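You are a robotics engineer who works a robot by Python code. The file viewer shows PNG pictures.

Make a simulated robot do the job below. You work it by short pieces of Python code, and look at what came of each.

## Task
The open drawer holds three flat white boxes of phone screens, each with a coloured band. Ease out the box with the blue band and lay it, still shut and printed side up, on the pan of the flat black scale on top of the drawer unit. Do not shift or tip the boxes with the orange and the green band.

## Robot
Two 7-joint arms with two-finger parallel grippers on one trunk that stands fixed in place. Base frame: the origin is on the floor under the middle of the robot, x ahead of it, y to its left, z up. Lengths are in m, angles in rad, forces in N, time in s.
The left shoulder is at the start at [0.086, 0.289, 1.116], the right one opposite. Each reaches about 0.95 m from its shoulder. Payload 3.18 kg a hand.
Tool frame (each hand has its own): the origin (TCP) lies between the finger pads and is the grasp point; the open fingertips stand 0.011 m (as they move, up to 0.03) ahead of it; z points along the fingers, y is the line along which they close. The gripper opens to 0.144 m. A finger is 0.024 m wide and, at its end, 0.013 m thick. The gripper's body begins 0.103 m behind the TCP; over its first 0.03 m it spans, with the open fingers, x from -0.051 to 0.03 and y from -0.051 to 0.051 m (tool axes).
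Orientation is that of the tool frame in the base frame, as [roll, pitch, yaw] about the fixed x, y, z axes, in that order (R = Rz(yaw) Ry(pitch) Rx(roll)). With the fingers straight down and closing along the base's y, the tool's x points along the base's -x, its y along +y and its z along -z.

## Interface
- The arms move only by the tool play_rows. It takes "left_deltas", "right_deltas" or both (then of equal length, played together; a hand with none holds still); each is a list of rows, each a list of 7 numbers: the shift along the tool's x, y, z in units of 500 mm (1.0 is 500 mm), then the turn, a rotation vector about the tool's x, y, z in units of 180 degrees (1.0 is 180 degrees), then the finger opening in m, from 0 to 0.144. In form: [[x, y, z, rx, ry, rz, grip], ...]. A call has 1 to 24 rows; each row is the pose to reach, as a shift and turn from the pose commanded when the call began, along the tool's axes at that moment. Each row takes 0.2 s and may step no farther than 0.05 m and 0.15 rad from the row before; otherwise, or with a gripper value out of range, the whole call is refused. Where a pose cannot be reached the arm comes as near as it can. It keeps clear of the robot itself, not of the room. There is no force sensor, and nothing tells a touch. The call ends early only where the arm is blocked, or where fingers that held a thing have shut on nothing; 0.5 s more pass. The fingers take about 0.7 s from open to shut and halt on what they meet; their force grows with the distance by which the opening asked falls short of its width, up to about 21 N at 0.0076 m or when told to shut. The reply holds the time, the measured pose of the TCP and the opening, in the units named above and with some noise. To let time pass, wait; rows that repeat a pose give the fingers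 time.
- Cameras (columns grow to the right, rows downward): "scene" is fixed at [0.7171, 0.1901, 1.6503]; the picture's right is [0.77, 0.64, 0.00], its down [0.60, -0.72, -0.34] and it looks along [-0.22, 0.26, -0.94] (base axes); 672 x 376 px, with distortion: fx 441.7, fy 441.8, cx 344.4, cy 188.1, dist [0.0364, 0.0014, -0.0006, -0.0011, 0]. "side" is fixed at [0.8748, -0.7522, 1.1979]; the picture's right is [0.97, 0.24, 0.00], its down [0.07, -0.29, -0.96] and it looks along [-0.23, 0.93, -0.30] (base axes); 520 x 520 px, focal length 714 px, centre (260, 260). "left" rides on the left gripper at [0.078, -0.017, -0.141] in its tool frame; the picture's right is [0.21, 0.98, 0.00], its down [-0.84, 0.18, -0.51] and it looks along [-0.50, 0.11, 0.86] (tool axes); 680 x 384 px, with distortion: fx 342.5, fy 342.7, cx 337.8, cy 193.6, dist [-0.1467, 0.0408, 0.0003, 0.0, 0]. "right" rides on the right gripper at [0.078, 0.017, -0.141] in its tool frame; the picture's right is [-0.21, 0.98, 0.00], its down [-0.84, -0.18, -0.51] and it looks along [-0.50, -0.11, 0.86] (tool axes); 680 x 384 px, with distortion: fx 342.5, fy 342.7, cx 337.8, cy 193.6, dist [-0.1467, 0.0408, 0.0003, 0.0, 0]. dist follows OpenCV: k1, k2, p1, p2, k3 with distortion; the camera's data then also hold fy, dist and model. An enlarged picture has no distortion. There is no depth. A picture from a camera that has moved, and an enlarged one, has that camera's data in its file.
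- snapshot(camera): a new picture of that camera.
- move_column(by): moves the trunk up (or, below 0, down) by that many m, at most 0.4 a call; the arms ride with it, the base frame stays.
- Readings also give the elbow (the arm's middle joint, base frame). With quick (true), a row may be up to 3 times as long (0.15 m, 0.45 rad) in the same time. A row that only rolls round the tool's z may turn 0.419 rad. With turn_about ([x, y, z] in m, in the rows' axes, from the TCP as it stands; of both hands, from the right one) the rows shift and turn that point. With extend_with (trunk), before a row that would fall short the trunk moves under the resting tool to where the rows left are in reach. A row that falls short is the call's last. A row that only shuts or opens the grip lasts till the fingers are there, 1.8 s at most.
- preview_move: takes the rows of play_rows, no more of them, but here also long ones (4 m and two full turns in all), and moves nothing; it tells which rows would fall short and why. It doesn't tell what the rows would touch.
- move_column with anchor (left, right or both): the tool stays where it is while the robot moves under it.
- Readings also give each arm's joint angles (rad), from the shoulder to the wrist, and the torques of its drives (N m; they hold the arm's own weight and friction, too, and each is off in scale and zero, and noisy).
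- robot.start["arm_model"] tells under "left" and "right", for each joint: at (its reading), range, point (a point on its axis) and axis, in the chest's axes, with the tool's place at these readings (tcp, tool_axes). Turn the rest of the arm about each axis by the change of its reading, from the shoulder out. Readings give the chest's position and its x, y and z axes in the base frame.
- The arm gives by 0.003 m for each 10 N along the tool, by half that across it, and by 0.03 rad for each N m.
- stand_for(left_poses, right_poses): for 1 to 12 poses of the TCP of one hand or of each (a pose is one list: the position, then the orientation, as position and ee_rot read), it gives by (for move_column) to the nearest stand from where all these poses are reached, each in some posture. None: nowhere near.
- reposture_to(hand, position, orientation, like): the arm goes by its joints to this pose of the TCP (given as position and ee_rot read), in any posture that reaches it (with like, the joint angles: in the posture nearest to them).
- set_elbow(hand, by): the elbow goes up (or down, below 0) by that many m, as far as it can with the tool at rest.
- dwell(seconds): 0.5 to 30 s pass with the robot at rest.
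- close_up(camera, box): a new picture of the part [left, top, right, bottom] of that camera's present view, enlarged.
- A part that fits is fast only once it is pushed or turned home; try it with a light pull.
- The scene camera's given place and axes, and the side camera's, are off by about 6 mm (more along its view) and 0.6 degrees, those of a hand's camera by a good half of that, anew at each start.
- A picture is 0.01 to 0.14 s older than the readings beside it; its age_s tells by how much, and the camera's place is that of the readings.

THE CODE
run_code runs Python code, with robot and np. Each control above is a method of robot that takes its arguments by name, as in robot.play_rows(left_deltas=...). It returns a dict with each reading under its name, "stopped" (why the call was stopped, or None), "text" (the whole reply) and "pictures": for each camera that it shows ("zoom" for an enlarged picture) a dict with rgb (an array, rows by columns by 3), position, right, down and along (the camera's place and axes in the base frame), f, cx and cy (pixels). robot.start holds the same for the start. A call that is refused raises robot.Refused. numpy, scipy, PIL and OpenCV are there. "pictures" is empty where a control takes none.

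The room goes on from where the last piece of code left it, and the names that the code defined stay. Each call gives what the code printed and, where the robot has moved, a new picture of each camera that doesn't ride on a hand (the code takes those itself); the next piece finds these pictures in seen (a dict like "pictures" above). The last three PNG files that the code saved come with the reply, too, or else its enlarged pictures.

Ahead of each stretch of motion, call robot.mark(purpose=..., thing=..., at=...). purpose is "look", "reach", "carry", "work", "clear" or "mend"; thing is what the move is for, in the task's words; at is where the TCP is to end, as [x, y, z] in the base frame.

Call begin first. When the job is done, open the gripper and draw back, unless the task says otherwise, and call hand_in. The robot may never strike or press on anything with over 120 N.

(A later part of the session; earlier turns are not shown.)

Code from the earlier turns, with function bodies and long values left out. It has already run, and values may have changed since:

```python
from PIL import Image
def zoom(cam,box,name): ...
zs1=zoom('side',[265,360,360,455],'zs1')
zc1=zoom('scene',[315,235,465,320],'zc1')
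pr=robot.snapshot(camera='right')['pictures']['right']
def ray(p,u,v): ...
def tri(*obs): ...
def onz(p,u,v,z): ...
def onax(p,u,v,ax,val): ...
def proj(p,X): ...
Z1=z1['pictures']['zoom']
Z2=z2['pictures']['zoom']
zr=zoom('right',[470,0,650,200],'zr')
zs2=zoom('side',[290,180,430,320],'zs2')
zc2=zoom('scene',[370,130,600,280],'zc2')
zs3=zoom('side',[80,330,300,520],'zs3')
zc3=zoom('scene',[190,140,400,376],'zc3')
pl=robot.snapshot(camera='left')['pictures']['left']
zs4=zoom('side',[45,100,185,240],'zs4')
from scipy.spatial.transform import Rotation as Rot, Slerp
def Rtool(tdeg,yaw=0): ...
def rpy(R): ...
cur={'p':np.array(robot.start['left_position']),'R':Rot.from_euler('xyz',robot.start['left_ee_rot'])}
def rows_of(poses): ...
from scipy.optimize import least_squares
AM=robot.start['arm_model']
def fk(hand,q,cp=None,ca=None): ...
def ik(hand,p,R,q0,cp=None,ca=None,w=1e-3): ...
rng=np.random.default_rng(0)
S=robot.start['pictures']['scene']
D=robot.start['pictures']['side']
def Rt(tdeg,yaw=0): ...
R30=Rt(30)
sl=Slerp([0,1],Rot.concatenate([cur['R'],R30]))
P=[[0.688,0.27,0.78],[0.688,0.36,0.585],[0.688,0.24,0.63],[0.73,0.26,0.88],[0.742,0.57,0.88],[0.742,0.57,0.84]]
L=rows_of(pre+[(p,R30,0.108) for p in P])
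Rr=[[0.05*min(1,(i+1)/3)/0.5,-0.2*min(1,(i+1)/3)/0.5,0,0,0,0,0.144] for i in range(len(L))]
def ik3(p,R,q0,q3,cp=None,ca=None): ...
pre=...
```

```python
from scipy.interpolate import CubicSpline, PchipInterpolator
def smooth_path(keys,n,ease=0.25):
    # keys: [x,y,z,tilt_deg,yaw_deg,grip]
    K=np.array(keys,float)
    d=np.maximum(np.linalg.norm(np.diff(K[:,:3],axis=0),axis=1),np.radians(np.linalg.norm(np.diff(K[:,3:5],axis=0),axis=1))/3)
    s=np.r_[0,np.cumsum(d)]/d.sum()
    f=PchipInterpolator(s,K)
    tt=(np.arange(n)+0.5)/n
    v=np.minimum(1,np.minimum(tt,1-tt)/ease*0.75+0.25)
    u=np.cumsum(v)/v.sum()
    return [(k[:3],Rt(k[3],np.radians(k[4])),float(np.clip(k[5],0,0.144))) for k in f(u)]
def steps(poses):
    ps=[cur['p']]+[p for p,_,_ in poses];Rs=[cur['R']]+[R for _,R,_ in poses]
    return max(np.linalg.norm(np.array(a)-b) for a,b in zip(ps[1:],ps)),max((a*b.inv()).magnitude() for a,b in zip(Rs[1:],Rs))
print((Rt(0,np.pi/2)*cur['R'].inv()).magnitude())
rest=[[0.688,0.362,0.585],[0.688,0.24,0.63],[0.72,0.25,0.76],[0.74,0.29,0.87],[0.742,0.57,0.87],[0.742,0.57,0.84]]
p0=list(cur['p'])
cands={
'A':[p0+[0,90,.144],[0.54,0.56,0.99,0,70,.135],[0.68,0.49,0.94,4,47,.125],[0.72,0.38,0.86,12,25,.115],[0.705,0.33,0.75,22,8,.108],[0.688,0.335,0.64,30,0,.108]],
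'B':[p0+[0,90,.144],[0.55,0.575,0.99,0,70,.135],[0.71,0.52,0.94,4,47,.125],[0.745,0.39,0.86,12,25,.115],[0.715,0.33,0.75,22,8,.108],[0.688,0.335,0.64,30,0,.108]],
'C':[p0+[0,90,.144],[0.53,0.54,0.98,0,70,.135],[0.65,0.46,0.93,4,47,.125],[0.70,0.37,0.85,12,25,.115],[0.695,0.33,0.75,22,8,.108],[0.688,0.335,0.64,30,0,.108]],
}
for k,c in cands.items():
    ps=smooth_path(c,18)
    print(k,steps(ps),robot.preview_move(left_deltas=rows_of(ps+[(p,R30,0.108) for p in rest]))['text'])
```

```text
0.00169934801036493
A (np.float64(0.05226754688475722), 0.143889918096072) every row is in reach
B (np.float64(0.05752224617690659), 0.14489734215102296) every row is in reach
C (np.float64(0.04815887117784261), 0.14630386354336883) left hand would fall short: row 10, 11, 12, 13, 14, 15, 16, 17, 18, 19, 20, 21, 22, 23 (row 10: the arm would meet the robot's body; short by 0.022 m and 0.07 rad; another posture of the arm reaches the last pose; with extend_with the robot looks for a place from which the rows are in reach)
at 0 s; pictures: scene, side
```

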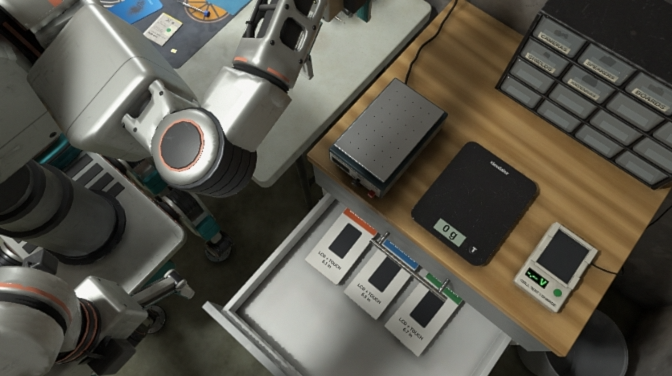

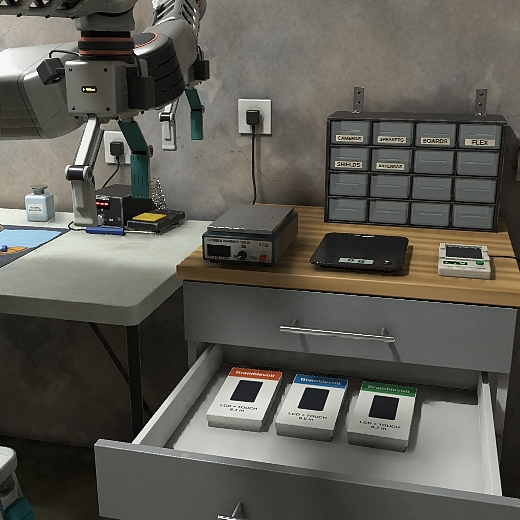

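```python
import itertools
OBS={'hot':([0.455,0.435,0.79],[0.615,0.69,0.875]),'scale':([0.66,0.455,0.79],[0.83,0.69,0.82]),'top':([0.41,0.42,0.765],[1.06,0.95,0.80]),
'front':([0.42,0.432,0.645],[1.05,0.95,0.77]),'handle':([0.62,0.392,0.698],[0.828,0.44,0.714]),'dfront':([0.42,0.055,0.5],[1.05,0.095,0.648]),'tester':([0.87,0.46,0.79],[0.97,0.63,0.83])}
def boxpts(lo,hi,n=4): return np.array(list(itertools.product(*[np.linspace(a,b,n) for a,b in zip(lo,hi)])))
def handpts(g):
    return np.vstack([boxpts([-.013,g/2,-.1],[.013,g/2+.02,.026],6),boxpts([-.013,-g/2-.02,-.1],[.013,-g/2,.026],6),boxpts([-.055,-.052,-.29],[.035,.052,-.103],6),boxpts([.06,-.04,-.185],[.112,.005,-.13])])
def clear(poses,extra=None):
    res={}
    for i,(p,R,g) in enumerate(poses):
        H=handpts(g)
        if extra is not None: H=extra
        X=R.apply(H)+p
        for k,(lo,hi) in OBS.items():
            d=np.linalg.norm(np.maximum(0,np.maximum(np.array(lo)-X,X-np.array(hi))),axis=1).min()
            if d<res.get(k,(9,))[0]: res[k]=(round(float(d),3),i)
    return res
A=[p0+[0,90,.144],[0.54,0.56,0.99,0,70,.135],[0.68,0.49,0.94,4,47,.122],[0.725,0.37,0.865,12,25,.108],[0.707,0.32,0.755,22,8,.108],[0.688,0.335,0.64,30,0,.108]]
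ps=smooth_path(A,20);print(steps(ps),clear(ps))
print(robot.preview_move(left_deltas=rows_of(ps+[(p,R30,0.108) for p in rest[:4]]))['text'])
q=np.array(robot.start['left_joint angles'])
for p,R,g in ps:
    q,e=ik('left',np.array(p),R,q);print(p.round(3),round(g,4),q.round(2),fk('left',q)[2][3].round(3))
```

```text
(np.float64(0.04754818801532345), 0.13318956333858756) {'hot': (0.031, 9), 'scale': (0.042, 11), 'top': (0.034, 12), 'front': (0.06, 13), 'handle': (0.042, 15), 'dfront': (0.149, 19), 'tester': (0.092, 11)}
every row is in reach
[0.4   0.567 1.014] 0.1433 [ 1.82 -0.18  1.21  1.95  0.43  2.42  0.37] [0.448 0.252 1.154]
[0.421 0.567 1.012] 0.1423 [ 1.81 -0.19  1.22  1.9   0.45  2.43  0.38] [0.448 0.25  1.15 ]
[0.449 0.566 1.008] 0.1408 [ 1.8  -0.19  1.22  1.82  0.48  2.45  0.39] [0.448 0.248 1.144]
[0.482 0.564 1.002] 0.1389 [ 1.78 -0.19  1.22  1.73  0.52  2.47  0.41] [0.449 0.249 1.137]
[0.521 0.562 0.994] 0.1364 [ 1.75 -0.18  1.22  1.61  0.57  2.49  0.42] [0.45  0.253 1.129]
[0.562 0.556 0.985] 0.1334 [ 1.73 -0.16  1.21  1.48  0.64  2.5   0.45] [0.45 0.26 1.12]
[0.605 0.542 0.973] 0.1302 [ 1.7  -0.14  1.18  1.33  0.71  2.51  0.49] [0.451 0.265 1.109]
[0.645 0.52  0.959] 0.1266 [ 1.67 -0.13  1.13  1.18  0.8   2.5   0.55] [0.451 0.268 1.099]
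[0.675 0.496 0.944] 0.1229 [ 1.64 -0.13  1.09  1.05  0.88  2.47  0.6 ] [0.45  0.268 1.091]
[0.695 0.467 0.927] 0.1185 [ 1.61 -0.16  1.06  0.98  0.95  2.43  0.63] [0.449 0.258 1.082]
[0.712 0.427 0.906] 0.1131 [ 1.58 -0.21  1.02  0.92  1.    2.37  0.66] [0.446 0.24  1.072]
[0.723 0.389 0.882] 0.1089 [ 1.54 -0.26  0.99  0.87  1.05  2.31  0.7 ] [0.441 0.22  1.059]
[0.724 0.361 0.854] 0.108 [ 1.48 -0.32  0.95  0.87  1.09  2.23  0.71] [0.432 0.199 1.041]
[0.719 0.338 0.816] 0.108 [ 1.39 -0.39  0.92  0.92  1.12  2.12  0.7 ] [0.418 0.173 1.014]
[0.71  0.322 0.773] 0.108 [ 1.24 -0.4   0.72  0.96  1.24  2.1   0.69] [0.398 0.165 0.97 ]
[0.704 0.32  0.735] 0.108 [ 1.14 -0.4   0.64  0.96  1.32  2.02  0.73] [0.383 0.163 0.942]
[0.698 0.322 0.702] 0.108 [ 1.08 -0.4   0.61  0.95  1.36  1.92  0.78] [0.371 0.163 0.924]
[0.694 0.325 0.675] 0.108 [ 1.03 -0.39  0.59  0.93  1.39  1.85  0.83] [0.363 0.165 0.911]
[0.69  0.33  0.654] 0.108 [ 1.   -0.38  0.58  0.91  1.42  1.79  0.88] [0.358 0.169 0.902]
[0.688 0.335 0.64 ] 0.108 [ 0.99 -0.37  0.58  0.88  1.43  1.75  0.91] [0.355 0.173 0.896]
at 0 s; pictures: scene, side
```

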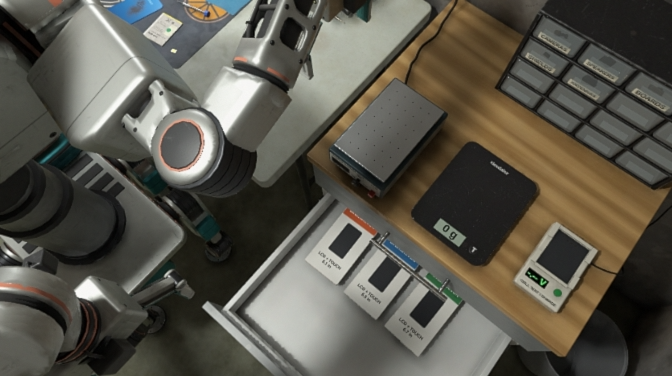

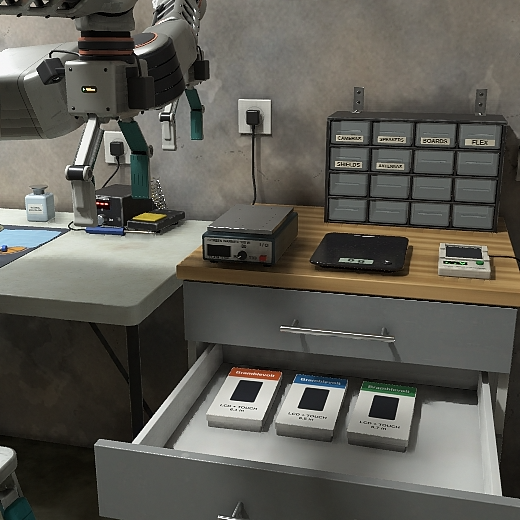

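```python
A=[p0+[0,90,.144],[0.54,0.56,1.0,0,70,.135],[0.68,0.49,0.955,4,47,.122],[0.725,0.365,0.875,12,25,.108],[0.707,0.318,0.755,22,8,.108],[0.688,0.335,0.64,30,0,.108]]
ps=smooth_path(A,20)
gs=[0.144,0.140,0.136,0.132,0.128,0.124,0.120,0.116,0.112]+[0.108]*11
ps=[(p,R,g) for (p,R,_),g in zip(ps,gs)]
print(steps(ps),clear(ps))
pv=robot.preview_move(left_deltas=rows_of(ps+[(p,R30,0.108) for p in rest[:4]]))['text'];print(pv)
def play(poses,**kw):
    r=robot.play_rows(left_deltas=rows_of(poses),**kw)
    cur['p']=np.array(poses[-1][0],float);cur['R']=poses[-1][1]
    print('stopped:',r['stopped']);print('\n'.join(l for l in r['text'].split('\n') if not l.startswith('right_')))
    return r
if pv.startswith('every'):
    robot.mark(purpose='reach',thing='box with the blue band',at=[0.688,0.362,0.587])
    r1=play(ps)
    L1=robot.snapshot(camera='left')['pictures']['left']
    Image.fromarray(L1['rgb']).resize((1360,768),Image.LANCZOS).save('l1.png')
```

```text
(np.float64(0.04924737108117218), 0.12655523481343262) {'hot': (0.044, 9), 'scale': (0.053, 11), 'top': (0.043, 12), 'front': (0.066, 13), 'handle': (0.044, 15), 'dfront': (0.149, 19), 'tester': (0.099, 11)}
left hand would fall short: row 13 (row 13: the arm would meet the robot's body; short by 0.029 m and 0.087 rad; another posture of the arm reaches the last pose; with extend_with the robot looks for a place from which the rows are in reach)
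at 0 s; pictures: scene, side
```

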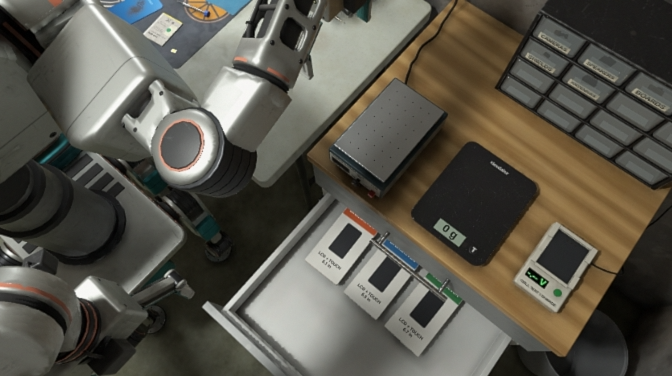

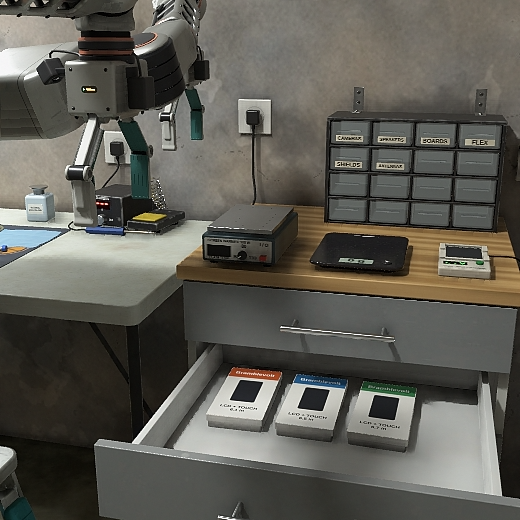

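```python
A=[p0+[0,90,.144],[0.55,0.56,0.995,0,70,.135],[0.69,0.495,0.948,3,47,.122],[0.74,0.372,0.865,10,25,.108],[0.715,0.322,0.755,21,8,.108],[0.688,0.335,0.64,30,0,.108]]
ps=smooth_path(A,20)
ps=[(p,R,g) for (p,R,_),g in zip(ps,gs)]
print(steps(ps),clear(ps))
pv=robot.preview_move(left_deltas=rows_of(ps+[(p,R30,0.108) for p in rest[:4]]))['text'];print(pv)
if pv.startswith('every') and steps(ps)[0]<0.05:
    robot.mark(purpose='reach',thing='box with the blue band',at=[0.688,0.362,0.587])
    r1=play(ps)
    L1=robot.snapshot(camera='left')['pictures']['left']
    Image.fromarray(L1['rgb']).resize((1360,768),Image.LANCZOS).save('l1.png')
```

```text
(np.float64(0.048621097278109975), 0.13681840888275779) {'hot': (0.043, 9), 'scale': (0.043, 11), 'top': (0.034, 12), 'front': (0.058, 13), 'handle': (0.04, 15), 'dfront': (0.149, 19), 'tester': (0.08, 11)}
left hand would fall short: row 13 (row 13: the arm would meet the robot's body; short by 0.009 m and 0.017 rad; another posture of the arm reaches the last pose; with extend_with the robot looks for a place from which the rows are in reach)
at 0 s; pictures: scene, side
```

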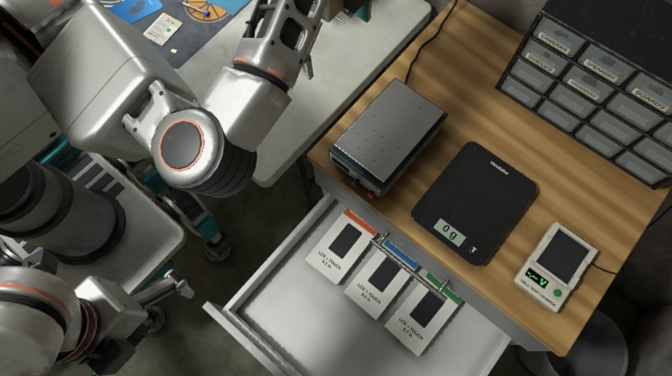

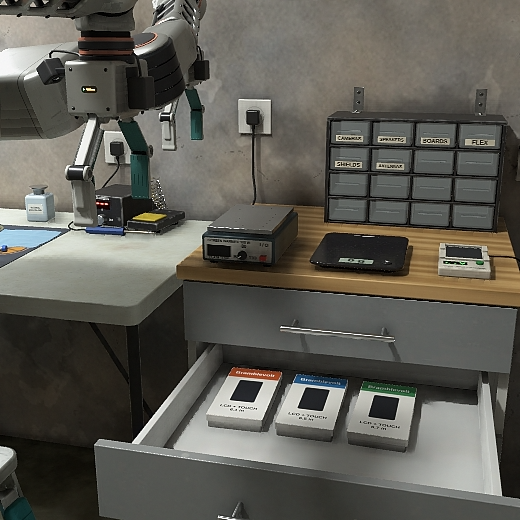

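```python
good={}
for n in (20,23):
  for (x3,y3,z3,t3) in [(0.725,0.37,0.865,12),(0.73,0.385,0.87,8),(0.735,0.375,0.86,4),(0.72,0.375,0.86,4),(0.75,0.38,0.865,6)]:
    A=[p0+[0,90,.144],[0.54,0.56,0.99,0,70,.135],[0.68,0.49,0.942,min(4,t3/3),47,.122],[x3,y3,z3,t3,25,.108],[0.707,0.32,0.755,min(22,t3+12),8,.108],[0.688,0.335,0.64,30,0,.108]]
    ps=smooth_path(A,n);ps=[(p,R,g) for (p,R,_),g in zip(ps,gs+[0.108]*4)]
    pv=robot.preview_move(left_deltas=rows_of(ps))['text']
    print(n,x3,y3,z3,t3,np.round(steps(ps),3),min(clear(ps).values()),pv[:140])
    good[(n,x3,t3)]=ps
```

```text
20 0.725 0.37 0.865 12 [0.048 0.133] (0.033, 9) left hand would fall short: row 13 (row 13: the arm would meet the robot's body; short by 0.019 m and 0.052 rad; another posture of the arm 
20 0.73 0.385 0.87 8 [0.047 0.131] (0.028, 12) left hand would fall short: row 13 (row 13: the arm would meet the robot's body; short by 0.01 m and 0.035 rad; another posture of the arm r
20 0.735 0.375 0.86 4 [0.047 0.139] (0.027, 12) left hand would fall short: row 14 (row 14: the arm would meet the robot's body; short by 0.046 m and 0.14 rad; another posture of the arm r
20 0.72 0.375 0.86 4 [0.047 0.138] (0.027, 12) left hand would fall short: row 13 (row 13: the arm would meet the robot's body; short by 0.03 m and 0.087 rad; another posture of the arm r
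20 0.75 0.38 0.865 6 [0.049 0.129] (0.028, 12) left hand would fall short: row 14 (row 14: the arm would meet the robot's body; short by 0.043 m and 0.105 rad; another posture of the arm 
23 0.725 0.37 0.865 12 [0.042 0.116] (0.033, 14) left hand would fall short: row 15 (row 15: the arm would meet the robot's body; short by 0.033 m and 0.105 rad; another posture of the arm 
23 0.73 0.385 0.87 8 [0.041 0.114] (0.028, 14) left hand would fall short: row 15 (row 15: the arm would meet the robot's body; short by 0.035 m and 0.105 rad; another posture of the arm 
23 0.735 0.375 0.86 4 [0.042 0.123] (0.026, 14) left hand would fall short: row 15 (row 15: the arm would meet the robot's body; short by 0.01 m and 0.035 rad; another posture of the arm r
23 0.72 0.375 0.86 4 [0.042 0.122] (0.026, 14) left hand would fall short: row 14, 15 (row 14: the arm would meet the robot's body; short by 0.009 m and 0.017 rad; another posture of the 
23 0.75 0.38 0.865 6 [0.042 0.112] (0.027, 14) left hand would fall short: row 16 (row 16: the arm would meet the robot's body; short by 0.037 m and 0.105 rad; another posture of the arm
at 0 s; pictures: scene, side
```

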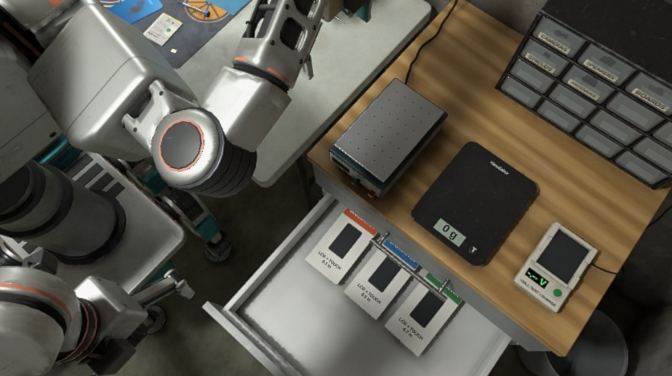

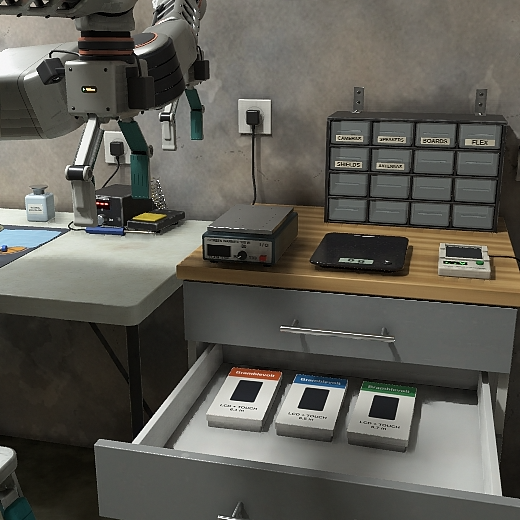

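```python
rg=np.array(AM['left']['range']);qs=np.array(robot.start['left_joint angles'])
def jpath(q1,q0=qs,n=30):
    out=[]
    for u in np.linspace(0,1,n):
        p,R,pts=fk('left',q0+(q1-q0)*u);out.append((p,Rot.from_matrix(R),0.144))
    return out
for name,Rf,Rg in (('camIn',Rt(15,np.radians(15)),R30),('camOut',Rtool(15),Rtool(22))):
  for q3 in (0.0,-0.4,-0.8,-1.6,-2.0):
    sols=[]
    for k in range(14):
        q0=np.array([1.4,0.1,q3,1.0,*rng.uniform(-2.8,2.8,3)])
        q,e=ik3(np.array([0.71,0.32,0.86]),Rf,q0,q3)
        if e<0.001 and abs(q[2]-q3)<0.05 and not any(np.abs(q-s).max()<0.1 for s in sols): sols.append(q)
    for q in sols:
        jp=jpath(q);Lp=sum(np.linalg.norm(a[0]-b[0]) for a,b in zip(jp,jp[1:]));Lr=sum((a[1]*b[1].inv()).magnitude() for a,b in zip(jp,jp[1:]))
        qq=q.copy();mm=9;ee=0
        for p in rest:
            qq,e=ik3(np.array(p),Rg,qq,q3);ee=max(ee,e);mm=min(mm,np.minimum(qq-rg[:,0],rg[:,1]-qq).min())
        print(name,q.round(2),'len',round(Lp,2),'rot',round(Lr,2),'clr',min(clear(jp).values()),'job err',round(ee,4),'margin',round(mm,2))
```

```text
camIn [ 1.39  0.31 -0.8   1.02  1.98 -2.86  0.36] len 2.08 rot 6.85 clr (0.069, 29) job err 0.0 margin 0.07
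camIn [ 1.39  0.31 -0.8   1.02  2.53  2.86  0.91] len 0.96 rot 2.41 clr (0.069, 29) job err 0.0 margin 0.07
camIn [ 1.74  0.44 -1.6   1.02 -2.48  2.16  1.65] len 1.66 rot 5.5 clr (0.069, 29) job err 0.0 margin 0.02
camIn [ 1.74  0.44 -1.6   1.02  2.16 -2.16  0.01] len 2.34 rot 6.77 clr (0.069, 29) job err 0.0 margin 0.47
camIn [ 1.92  0.4  -2.    1.02  2.33 -1.88 -0.14] len 2.46 rot 6.77 clr (0.069, 29) job err 0.0 margin 0.44
camIn [ 1.92  0.4  -2.    1.02 -2.02  1.88  1.8 ] len 1.79 rot 5.5 clr (0.069, 29) job err 0.0 margin 0.44
camOut [ 1.36  0.35 -0.8   1.13  2.58  2.8  -2.39] len 0.97 rot 5.09 clr (0.089, 29) job err 0.001 margin 0.0
camOut [ 1.74  0.49 -1.6   1.13 -2.49  2.1  -1.65] len 1.65 rot 3.73 clr (0.089, 29) job err 0.0 margin 0.21
camOut [ 1.74  0.49 -1.6   1.13  2.08 -2.1   2.92] len 2.33 rot 6.65 clr (0.089, 29) job err 0.0 margin 0.07
camOut [ 1.94  0.45 -2.    1.13 -2.04  1.81 -1.49] len 1.79 rot 3.76 clr (0.089, 29) job err 0.0 margin 0.54
camOut [ 1.94  0.45 -2.    1.13  2.24 -1.81  2.78] len 2.46 rot 6.73 clr (0.089, 29) job err 0.0 margin 0.15
at 0 s; pictures: none, as the robot has not moved
```

```python
for pe,t,yw in (([0.71,0.33,0.85],15,15),([0.705,0.32,0.80],20,10),([0.70,0.31,0.76],25,5)):
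  for q3 in (0.15,0.0,-0.2):
    q,e=ik3(np.array(pe),Rt(t,np.radians(yw)),np.array([1.2,-0.1,q3,1.0,1.4,2.4,0.4]),q3)
    jp=jpath(q);Lp=sum(np.linalg.norm(a[0]-b[0]) for a,b in zip(jp,jp[1:]));Lr=sum((a[1]*b[1].inv()).magnitude() for a,b in zip(jp,jp[1:]))
    print(pe,q.round(2),round(e,4),'len',round(Lp,2),'rot',round(Lr,2),clear(jp),fk('left',q)[2][3].round(3))
  print([p.round(2).tolist() for p,_,_ in jp[::4]])
```

```text
[0.71, 0.33, 0.85] [ 1.23 -0.15  0.22  1.01  1.25  2.86  0.28] 0.0019 len 0.58 rot 1.51 {'hot': (0.061, 23), 'scale': (0.073, 28), 'top': (0.055, 29), 'front': (0.083, 29), 'handle': (0.115, 29), 'dfront': (0.268, 29), 'tester': (0.099, 27)} [0.416 0.24  0.966]
[0.71, 0.33, 0.85] [ 1.24 -0.13  0.17  0.99  1.31  2.86  0.31] 0.0056 len 0.6 rot 1.53 {'hot': (0.064, 23), 'scale': (0.073, 28), 'top': (0.054, 29), 'front': (0.082, 29), 'handle': (0.113, 29), 'dfront': (0.267, 29), 'tester': (0.096, 27)} [0.417 0.248 0.966]
[0.71, 0.33, 0.85] [ 1.25 -0.06  0.05  0.94  1.47  2.86  0.4 ] 0.0132 len 0.64 rot 1.61 {'hot': (0.077, 24), 'scale': (0.075, 28), 'top': (0.053, 29), 'front': (0.08, 29), 'handle': (0.11, 29), 'dfront': (0.266, 29), 'tester': (0.092, 27)} [0.421 0.267 0.971]
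[[0.39, 0.57, 1.02], [0.46, 0.59, 1.05], [0.53, 0.59, 1.08], [0.61, 0.56, 1.09], [0.67, 0.52, 1.07], [0.72, 0.46, 1.03], [0.74, 0.4, 0.95], [0.73, 0.34, 0.87]]
[0.705, 0.32, 0.8] [ 1.13 -0.17  0.15  1.02  1.43  2.63  0.46] 0.0 len 0.62 rot 1.62 {'hot': (0.039, 22), 'scale': (0.059, 26), 'top': (0.043, 27), 'front': (0.068, 28), 'handle': (0.075, 29), 'dfront': (0.24, 29), 'tester': (0.087, 26)} [0.398 0.23  0.934]
[0.705, 0.32, 0.8] [ 1.13 -0.09  0.    1.02  1.5   2.76  0.44] 0.0 len 0.66 rot 1.69 {'hot': (0.053, 23), 'scale': (0.068, 26), 'top': (0.048, 28), 'front': (0.071, 28), 'handle': (0.075, 29), 'dfront': (0.24, 29), 'tester': (0.089, 26)} [0.4   0.254 0.931]
[0.705, 0.32, 0.8] [ 1.14  0.   -0.19  1.02  1.64  2.86  0.45] 0.0012 len 0.71 rot 1.8 {'hot': (0.071, 23), 'scale': (0.076, 27), 'top': (0.052, 28), 'front': (0.076, 29), 'handle': (0.074, 29), 'dfront': (0.24, 29), 'tester': (0.092, 26)} [0.403 0.284 0.933]
[[0.39, 0.57, 1.02], [0.46, 0.6, 1.06], [0.53, 0.6, 1.09], [0.61, 0.57, 1.1], [0.68, 0.51, 1.08], [0.72, 0.45, 1.02], [0.74, 0.38, 0.93], [0.72, 0.33, 0.83]]
[0.7, 0.31, 0.76] [ 1.06 -0.23  0.15  1.02  1.49  2.42  0.59] 0.0 len 0.65 rot 1.7 {'hot': (0.018, 21), 'scale': (0.047, 25), 'top': (0.033, 26), 'front': (0.059, 27), 'handle': (0.058, 29), 'dfront': (0.217, 29), 'tester': (0.08, 25)} [0.38  0.211 0.913]
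[0.7, 0.31, 0.76] [ 1.05 -0.15  0.    1.02  1.58  2.52  0.58] 0.0 len 0.68 rot 1.76 {'hot': (0.035, 22), 'scale': (0.059, 25), 'top': (0.042, 26), 'front': (0.065, 27), 'handle': (0.058, 29), 'dfront': (0.217, 29), 'tester': (0.08, 25)} [0.383 0.234 0.909]
[0.7, 0.31, 0.76] [ 1.06 -0.04 -0.2   1.02  1.72  2.64  0.6 ] 0.0 len 0.74 rot 1.86 {'hot': (0.058, 22), 'scale': (0.073, 26), 'top': (0.051, 27), 'front': (0.074, 27), 'handle': (0.058, 29), 'dfront': (0.217, 29), 'tester': (0.086, 25)} [0.387 0.267 0.909]
[[0.39, 0.57, 1.02], [0.45, 0.6, 1.06], [0.53, 0.6, 1.09], [0.61, 0.57, 1.09], [0.68, 0.51, 1.06], [0.73, 0.45, 1.0], [0.74, 0.38, 0.9], [0.71, 0.32, 0.79]]
at 0 s; pictures: none, as the robot has not moved
```

```python
pe=np.array([0.705,0.32,0.80]);Re=Rt(20,np.radians(10))
q,e=ik3(pe,Re,np.array([1.2,-0.1,0,1.0,1.4,2.4,0.4]),0.0);print(q,e)
robot.mark(purpose='reach',thing='box with the blue band',at=[0.688,0.362,0.587])
try:
    r1=robot.reposture_to(hand='left',position=pe.tolist(),orientation=rpy(Re),like=q.tolist())
    print(r1['stopped'],r1['text'])
    cur['p']=pe;cur['R']=Re
    L1=robot.snapshot(camera='left')['pictures']['left']
    Image.fromarray(L1['rgb']).resize((1360,768),Image.LANCZOS).save('l1.png')
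except robot.Refused as ex: print('refused',ex)
```

```text
[ 1.12743551e+00 -9.38584820e-02  3.05836110e-11  1.02486681e+00
  1.50324579e+00  2.75539747e+00  4.38023260e-01] 3.262659286346922e-12
None clock: 3.5
left_position: [0.7053, 0.3211, 0.7998]
left_ee_rot: [-3.141, -0.353, 1.749]
left_gripper_width: 0.1439
left_joint angles: [1.127, -0.113, 0.033, 1.023, 1.485, 2.726, 0.449]
left_joint torques: [27.19, -0.26, 1.2, 8.94, -0.41, -0.13, 0.06]
left_elbow: [0.3963, 0.2499, 0.9293]
right_position: [0.4954, 0.0266, 1.01]
right_ee_rot: [-3.141, -0.002, -3.141]
right_gripper_width: 0.1437
right_joint angles: [2.124, 0.126, -1.614, 1.585, -1.808, 1.911, -2.306]
right_joint torques: [21.45, 3.01, 10.33, -3.69, 0.27, 0.34, -0.07]
right_elbow: [0.4246, -0.3041, 1.2519]
trunk travel left (down, up): [-0.198, 0.171]
chest position: [0.0669, -0.0002, 1.1186]
chest axes: [[0.9848, 0.0, -0.1736], [0.0, 1.0, -0.0001], [0.1736, 0.0001, 0.9848]]
at 3 s; pictures: scene, side, l1.png
```

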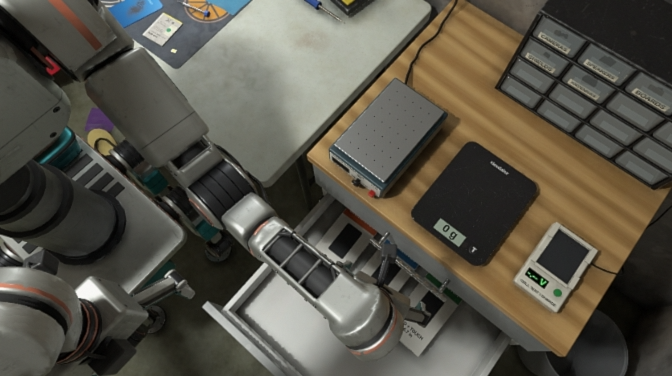

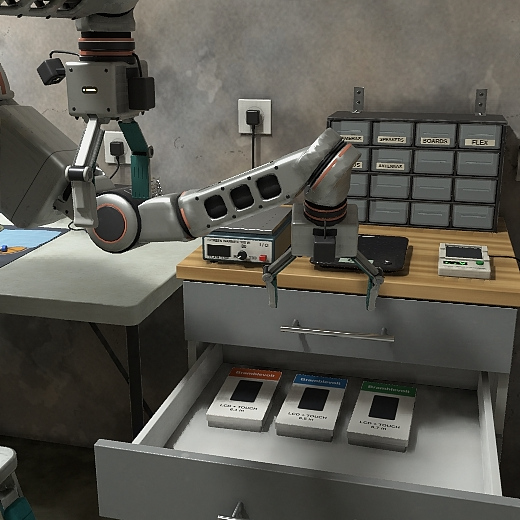

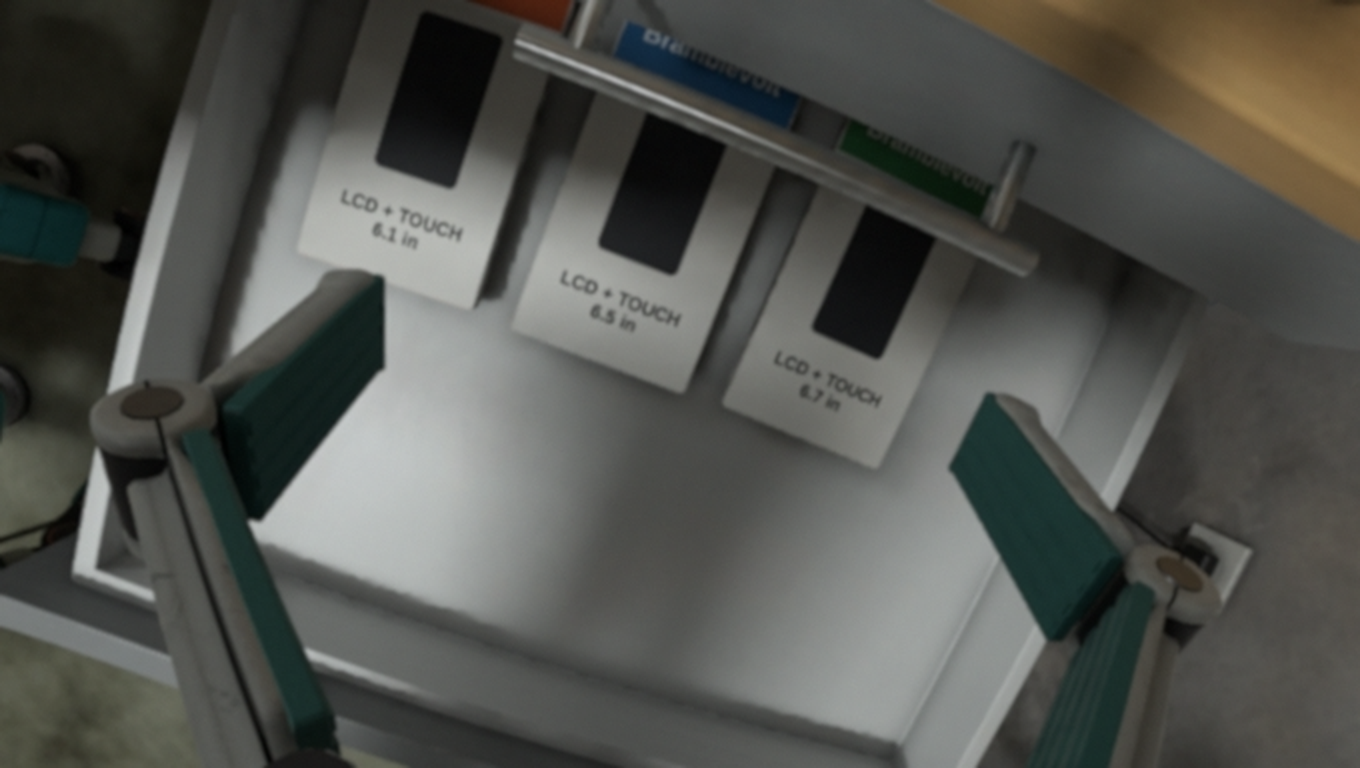

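```python
def half(u,v): return (u+0.5)/2-0.5,(v+0.5)/2-0.5
for n,uv in dict(oFL=(297,250),oFR=(474,309),bFL=(510,328),bFR=(685,394),gFL=(722,404),gFR=(878,468)).items(): print(n,onz(L1,*half(*uv),0.581))
Rm=Rot.from_euler('xyz',r1['left_ee_rot']);pm=np.array(r1['left_position'])
zs6=zoom('side',[255,240,395,340],'zs6')
for sy in(-1,1):
    for sx in (1,-1):
        X=pm+Rm.apply([sx*.012,sy*.072,.011]);print(sy,sx,X.round(4),(proj(L1,X)*2+0.5).round(1),proj(zs6,X).round(1))
zL1=zoom('left',[200,0,420,220],'zL1')
print({k:v for k,v in zL1.items() if k!='rgb'})
```

```text
oFL [0.5127 0.282  0.581 ]
oFR [0.6159 0.2858 0.581 ]
bFL [0.6379 0.283  0.581 ]
bFR [0.7418 0.2828 0.581 ]
gFL [0.7638 0.2848 0.581 ]
gFR [0.867  0.2818 0.581 ]
-1 1 [0.6318 0.3231 0.7937] [393.4 252.5] [ 66.4 285.8]
-1 -1 [0.6358 0.301  0.7854] [392.3 340.8] [ 63.9 321.6]
1 1 [0.7735 0.3487 0.7936] [959.8 363.5] [394.4 293.1]
1 -1 [0.7775 0.3265 0.7853] [924.8 438.2] [397.4 329.3]
{'position': array([0.6843, 0.3417, 0.9592]), 'right': array([0.9278, 0.3662, 0.0708]), 'down': array([ 0.3483, -0.9187,  0.1867]), 'along': array([ 0.1334, -0.1486, -0.9798]), 'f': 561.0, 'cx': 389.9, 'cy': 340.5, 'age_s': 0.024}
at 3 s; pictures: zs6.png, zL1.png
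```

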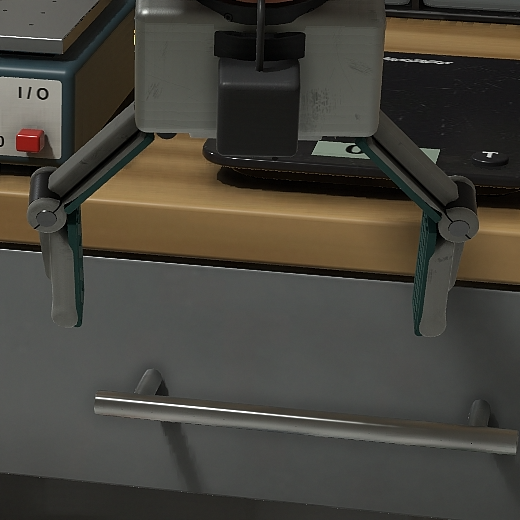

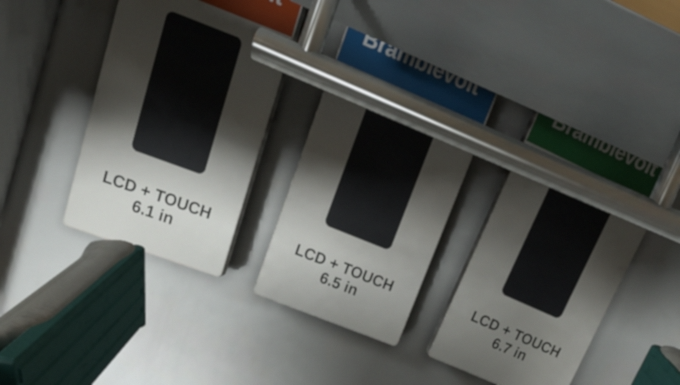

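```python
def zoomb(cam,box,name,gam=0.7,scale=1):
    p=robot.close_up(camera=cam,box=box)['pictures']['zoom']
    im=(255*(p['rgb']/255.)**gam).astype(np.uint8)
    im=Image.fromarray(im)
    if scale!=1: im=im.resize((im.width*scale,im.height*scale),Image.LANCZOS)
    im.save(name+'.png'); return p
fa=zoomb('left',[30,120,260,270],'fa',scale=2)
fb=zoomb('left',[430,180,660,330],'fb',scale=2)
fc=zoomb('side',[255,240,395,340],'fc',scale=2)
```

```text
at 3 s; pictures: fa.png, fb.png, fc.png
```

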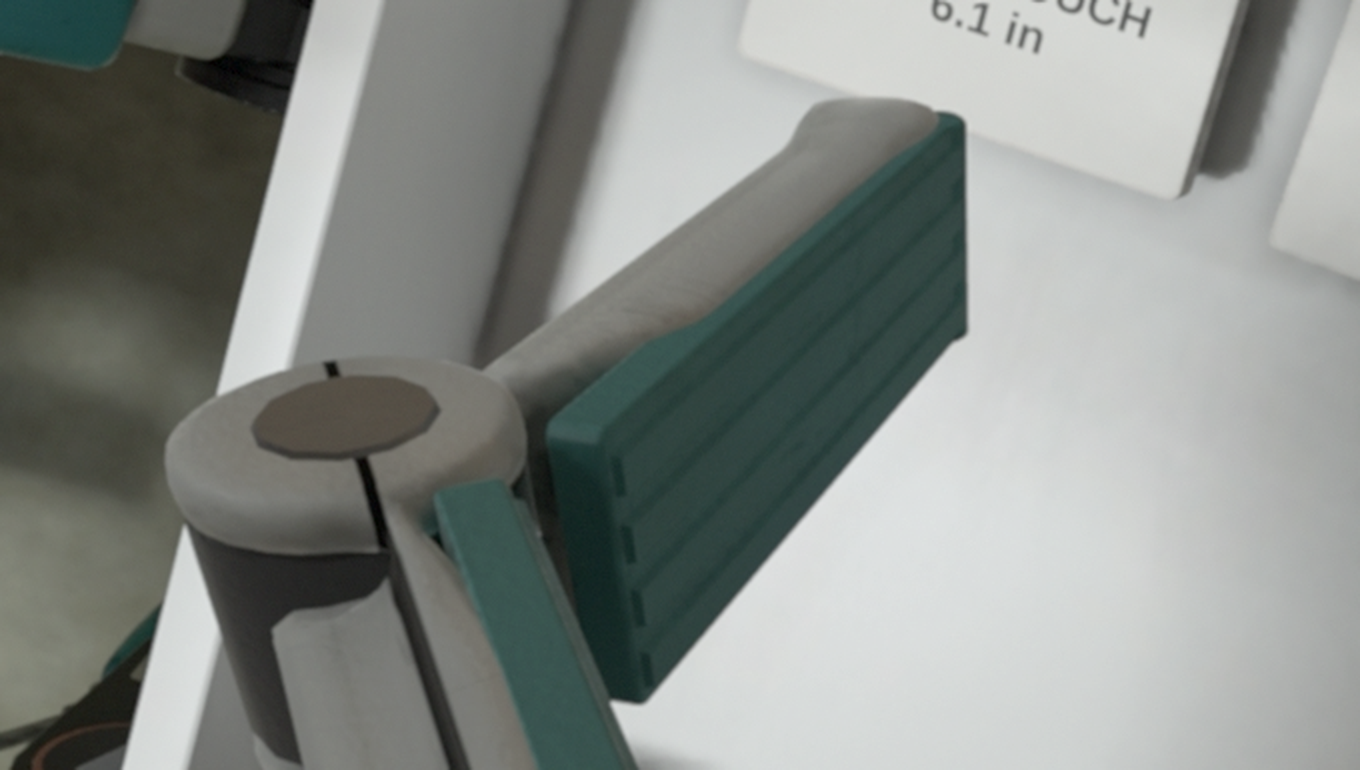

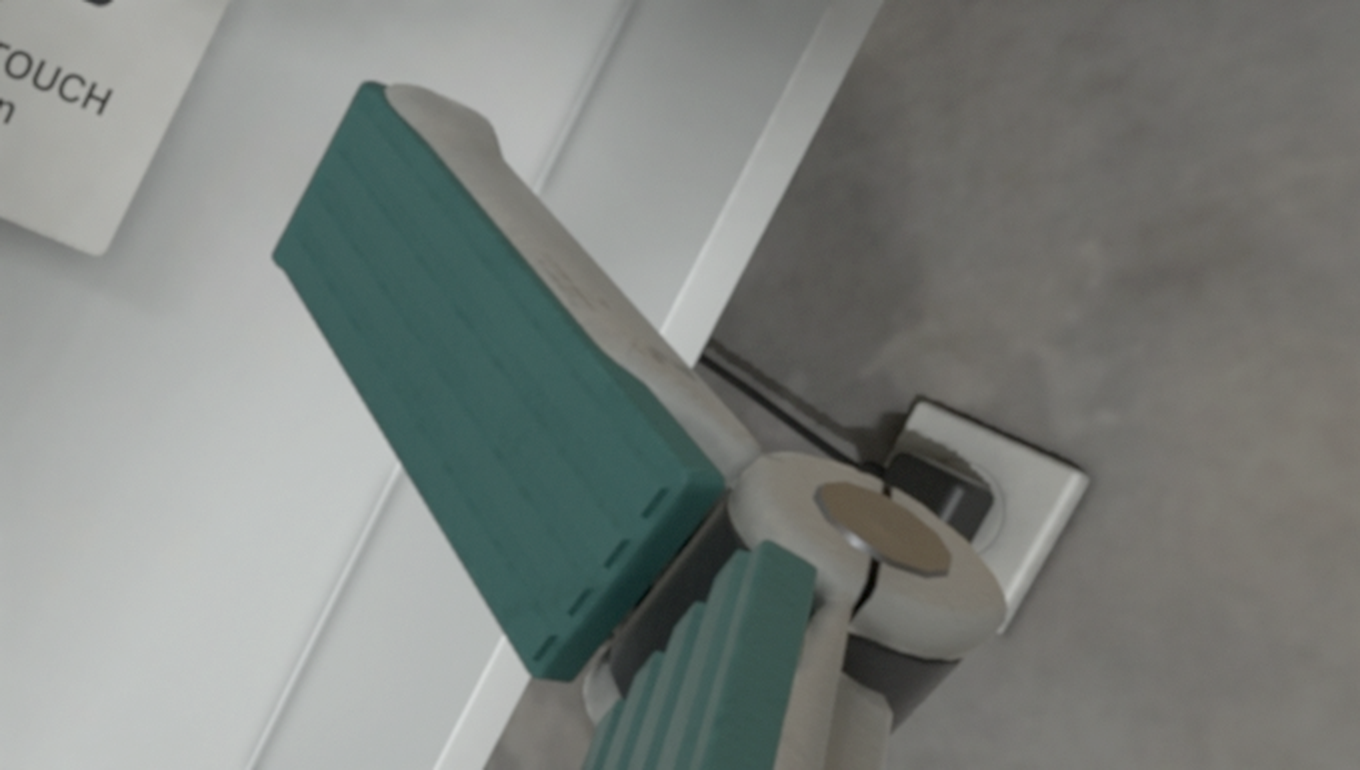

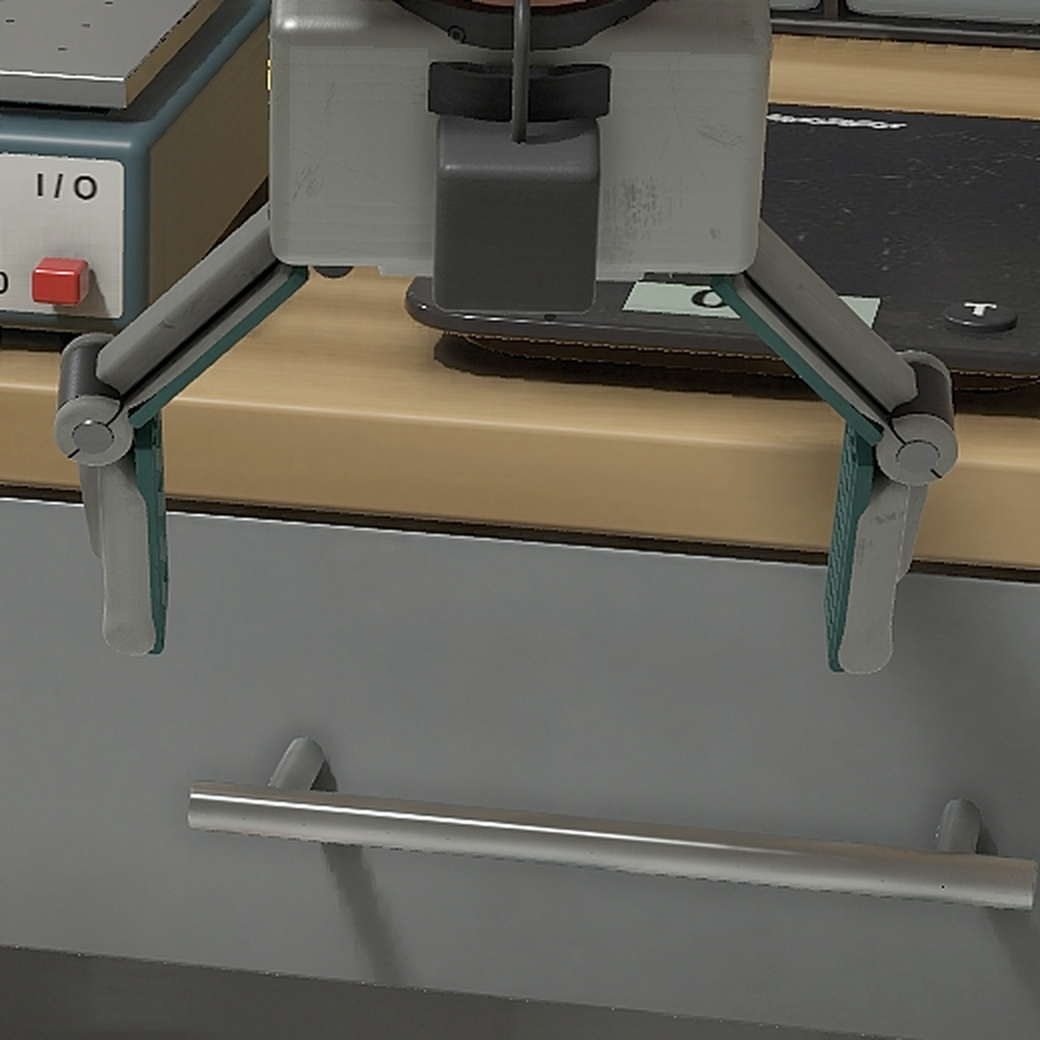

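```python
def pose_of(r,h): return np.array(r[h+'_position']),Rot.from_euler('xyz',r[h+'_ee_rot'])
P1=pose_of(r1,'left');PR=pose_of(robot.start,'right')
# world point observations: name -> list of (cam, pic, u, v, sigma_px)
W={
'oFL':[('side',Z2,52,330,1.5),('scene',Z1,172,153,1.2),('right',zr,309,91,2),('left',zL1,63.5,222,1.5)],
'oFR':[('side',Z2,164,342,1.5),('scene',Z1,238,205,1.2),('right',zr,309,201,2),('left',zL1,222.5,277,1.2)],
'bFL':[('side',zs1,53,342,2.5),('scene',zc1,128,254,2),('right',zr,304,222,2),('left',zL1,253.5,292.5,1.2)],
'bFR':[('side',zs1,376,383,2.5),('scene',Z1,319,277,1.2),('left',zL1,397,347,1.2)],
'gFL':[('side',Z2,335,363,1.5),('scene',Z1,335,288,1.2),('left',zL1,427,355,1.2)],
'gFR':[('side',Z2,456,380,1.5),('scene',Z1,405,350,1.2),('left',fb,*half(102,259),2)],
'bandL':[('side',zs1,154,125,2),('scene',zc1,304,41,2),('right',zr,468,192,2)],
'bandR':[('side',zs1,440,157,2),('scene',zc1,447,155,2)],
'hL':[('side',fc,*half(190,805),2),('scene',Z1,307,113,1.5),('left',zL1,254,46,2),('right',zr,525,224,3)],
'hR':[('side',fc,*half(1034,886),2),('scene',zc1,586,285,2),('left',L1,*half(1033,262),1.5)],
'dFL':[('side',zs2,181,304,2),('scene',zc2,208,245,1.5),('left',pl,227,305,1.5)],
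'dFR':[('side',zs2,307,312,2),('scene',zc2,273,294,1.5),('left',pl,227,333,1.5)],
'dBR':[('side',zs2,311,297,2),('scene',zc2,291,270,1.5),('left',pl,244,334,1.5)],
'T':[('side',zs2,360,303,2),('scene',zc2,311,300,1.5),('left',pl,234,343,1.5)],
'logo':[('side',zs2,284,209,3),('scene',zc2,374,95,2),('left',pl,352,337,2)],
'dro':[('side',zs3,34,342,2),('scene',zc3,188,267,2),('right',zr,42,38,3)],
}
# tool points: (cam,pic,pose,kind,sx,sy,u,v,sigma)
T=[('left',fa,P1,'tip',1,-1,*half(966,114),3),('left',fa,P1,'tip',-1,-1,*half(968,335),3),
('left',fa,P1,'base',1,-1,*half(602,440),4),('left',fa,P1,'base',-1,-1,*half(644,704),4),('left',fa,P1,'kn',1,-1,*half(346,416),2),
('left',fb,P1,'tip',1,1,*half(364,79),3),('left',fb,P1,'tip',-1,1,*half(271,258),3),
('left',fb,P1,'base',1,1,*half(692,474),4),('left',fb,P1,'base',-1,1,*half(531,680),4),('left',fb,P1,'kn',1,1,*half(884,527),2),
('side',fc,P1,'tip',-1,-1,*half(163,655),2),('side',fc,P1,'tip',-1,1,*half(831,672),2),('side',fc,P1,'kn',-1,-1,*half(92,436),1.5),('side',fc,P1,'kn',-1,1,*half(918,456),1.5),
('side',zs4,PR,'tip',1,1,321,366,2.5),('side',zs4,PR,'tip',-1,1,385,368,2.5),('side',zs4,PR,'base',1,1,317,203,2.5),('side',zs4,PR,'base',-1,1,381,206,2.5),('side',zs4,PR,'kn',-1,-1,166,273,2),('side',zs4,PR,'kn',-1,1,395,190,2),
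('right',pr,PR,'kn',1,-1,116,266,1.5),('right',pr,PR,'kn',1,1,586,187,1.5),('right',pr,PR,'tip',1,-1,199,186,1.5),('right',pr,PR,'tip',-1,-1,217,222,1.5),('right',pr,PR,'tip',1,1,482,130,1.5),('right',pr,PR,'tip',-1,1,482,173,1.5)]
cams=['side','scene','left','right']
def corr(p,c):
    B=np.array([p['right'],p['down'],p['along']],float).T
    B2=B@Rot.from_rotvec(c[3:]).as_matrix()
    q={k:v for k,v in p.items()};q['position']=np.array(p['position'])+B@c[:3];q['right'],q['down'],q['along']=B2.T
    return q
def bundle(W,T):
    names=list(W);X0=np.concatenate([tri(*[(o[1],o[2],o[3]) for o in W[n]])[0] for n in names])
    g0=np.array([0.0115,0.011,-0.042,0.015,0.088,-0.045,0.072])
    def res(x,verbose=False):
        C={c:x[6*i:6*i+6] for i,c in enumerate(cams)};g=x[24:31];X=x[31:].reshape(-1,3);r=[]
        for c in cams:
            s=1 if c in('side','scene') else 0.6
            r+=list(C[c]/(s*np.array([.005,.005,.012,.008,.008,.008])))
        r+=list((g-g0)/[.001,.001,.01,.01,.01,.01,.0004])
        for n,Xn in zip(names,X):
            for c,p,u,v,s in W[n]:
                e=(proj(corr(p,C[c]),Xn)-[u,v])/s;r+=list(e)
                if verbose and np.abs(e).max()>1.5: print(n,c,e.round(1))
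        for c,p,(pp,RR),k,sx,sy,u,v,s in T:
            l={'tip':[sx*g[0],sy*g[6],g[1]],'base':[sx*g[0],sy*g[6],g[2]],'kn':[sx*g[3],sy*g[4],g[5]]}[k]
            e=(proj(corr(p,C[c]),pp+RR.apply(l))-[u,v])/s;r+=list(e)
            if verbose and np.abs(e).max()>1.5: print(c,k,sx,sy,e.round(1))
        return np.array(r)
    s=least_squares(res,np.r_[np.zeros(24),g0,X0],x_scale=0.005,loss='soft_l1',f_scale=2)
    res(s.x,True)
    C={c:s.x[6*i:6*i+6] for i,c in enumerate(cams)}
    for c in cams: print(c,C[c].round(4))
    print('g',s.x[24:31].round(4),'cost',s.cost)
    Xs=dict(zip(names,s.x[31:].reshape(-1,3)))
    for n in names: print(n,Xs[n].round(4))
    return C,Xs
C,Xs=bundle(W,T)
```

```text
left tip -1 -1 [-0.6 -1.6]
left base -1 -1 [1.2 1.7]
side [-0.0023  0.0022 -0.0046  0.0041 -0.0051 -0.004 ]
scene [ 0.0003  0.0015 -0.0034  0.0028  0.0035  0.0031]
left [-0.0026 -0.0061  0.0094  0.0022 -0.0001 -0.0004]
right [-0.0006 -0.0009 -0.0008 -0.0068 -0.0042 -0.0004]
g [ 0.0119  0.0106 -0.0473  0.0126  0.0863 -0.0502  0.0725] cost 22.5151164372308
oFL [0.5147 0.2876 0.5818]
oFR [0.6147 0.2907 0.5826]
bFL [0.6364 0.2881 0.584 ]
bFR [0.7365 0.2881 0.5846]
gFL [0.7579 0.2901 0.5835]
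gFR [0.8571 0.287  0.5845]
bandL [0.6372 0.4386 0.5849]
bandR [0.7357 0.438  0.5856]
hL [0.6209 0.3989 0.7097]
hR [0.8203 0.4015 0.7091]
dFL [0.7102 0.4721 0.8185]
dFR [0.7711 0.4724 0.8193]
dBR [0.7707 0.4973 0.819 ]
T [0.7952 0.4859 0.8215]
logo [0.7402 0.6609 0.8189]
dro [0.423  0.0604 0.6443]
at 3 s; pictures: none, as the robot has not moved
```

```python
A=[[0.705,0.32,0.80,20,10,.144],[0.692,0.325,0.70,27,3,.12],[0.6864,0.345,0.622,30,0,.108]]
ps=smooth_path(A,7,0.35)
ps=[(p,R,g) for (p,R,_),g in zip(ps,[.138,.130,.122,.114,.108,.108,.108])]
print(steps(ps),clear(ps))
pv=robot.preview_move(left_deltas=rows_of(ps+[(p,R30,0.108) for p in rest]))['text'];print(pv)
if pv.startswith('every'):
    robot.mark(purpose='reach',thing='box with the blue band',at=[0.6864,0.362,0.591])
    r2=play(ps)
    L2=robot.snapshot(camera='left')['pictures']['left']
    Image.fromarray((255*(L2['rgb']/255.)**0.7).astype(np.uint8)).resize((1360,768),Image.LANCZOS).save('l2.png')
    s2=zoomb('side',[235,310,395,470],'s2',scale=2)
```

```text
(np.float64(0.03472294415057755), 0.05829270351470643) {'hot': (0.066, 6), 'scale': (0.078, 6), 'top': (0.043, 6), 'front': (0.059, 6), 'handle': (0.04, 2), 'dfront': (0.149, 6), 'tester': (0.136, 0)}
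every row is in reach
stopped: None
clock: 5.5
left_position: [0.6853, 0.3459, 0.6226]
left_ee_rot: [-3.141, -0.527, 1.575]
left_gripper_width: 0.108
left_joint angles: [0.906, -0.138, 0.052, 0.85, 1.838, 1.96, 0.972]
left_joint torques: [23.47, -0.96, 1.25, 8.53, -0.7, -0.3, 0.12]
left_elbow: [0.3511, 0.2416, 0.8651]
left joints allow a turn about the tool's z of: [4.363, -1.92]
trunk travel left (down, up): [-0.198, 0.171]
chest position: [0.0666, -0.0002, 1.1184]
chest axes: [[0.9848, 0.0, -0.1737], [0.0, 1.0, 0.0], [0.1737, 0.0, 0.9848]]
at 5 s; pictures: scene, side, l2.png, s2.png
```

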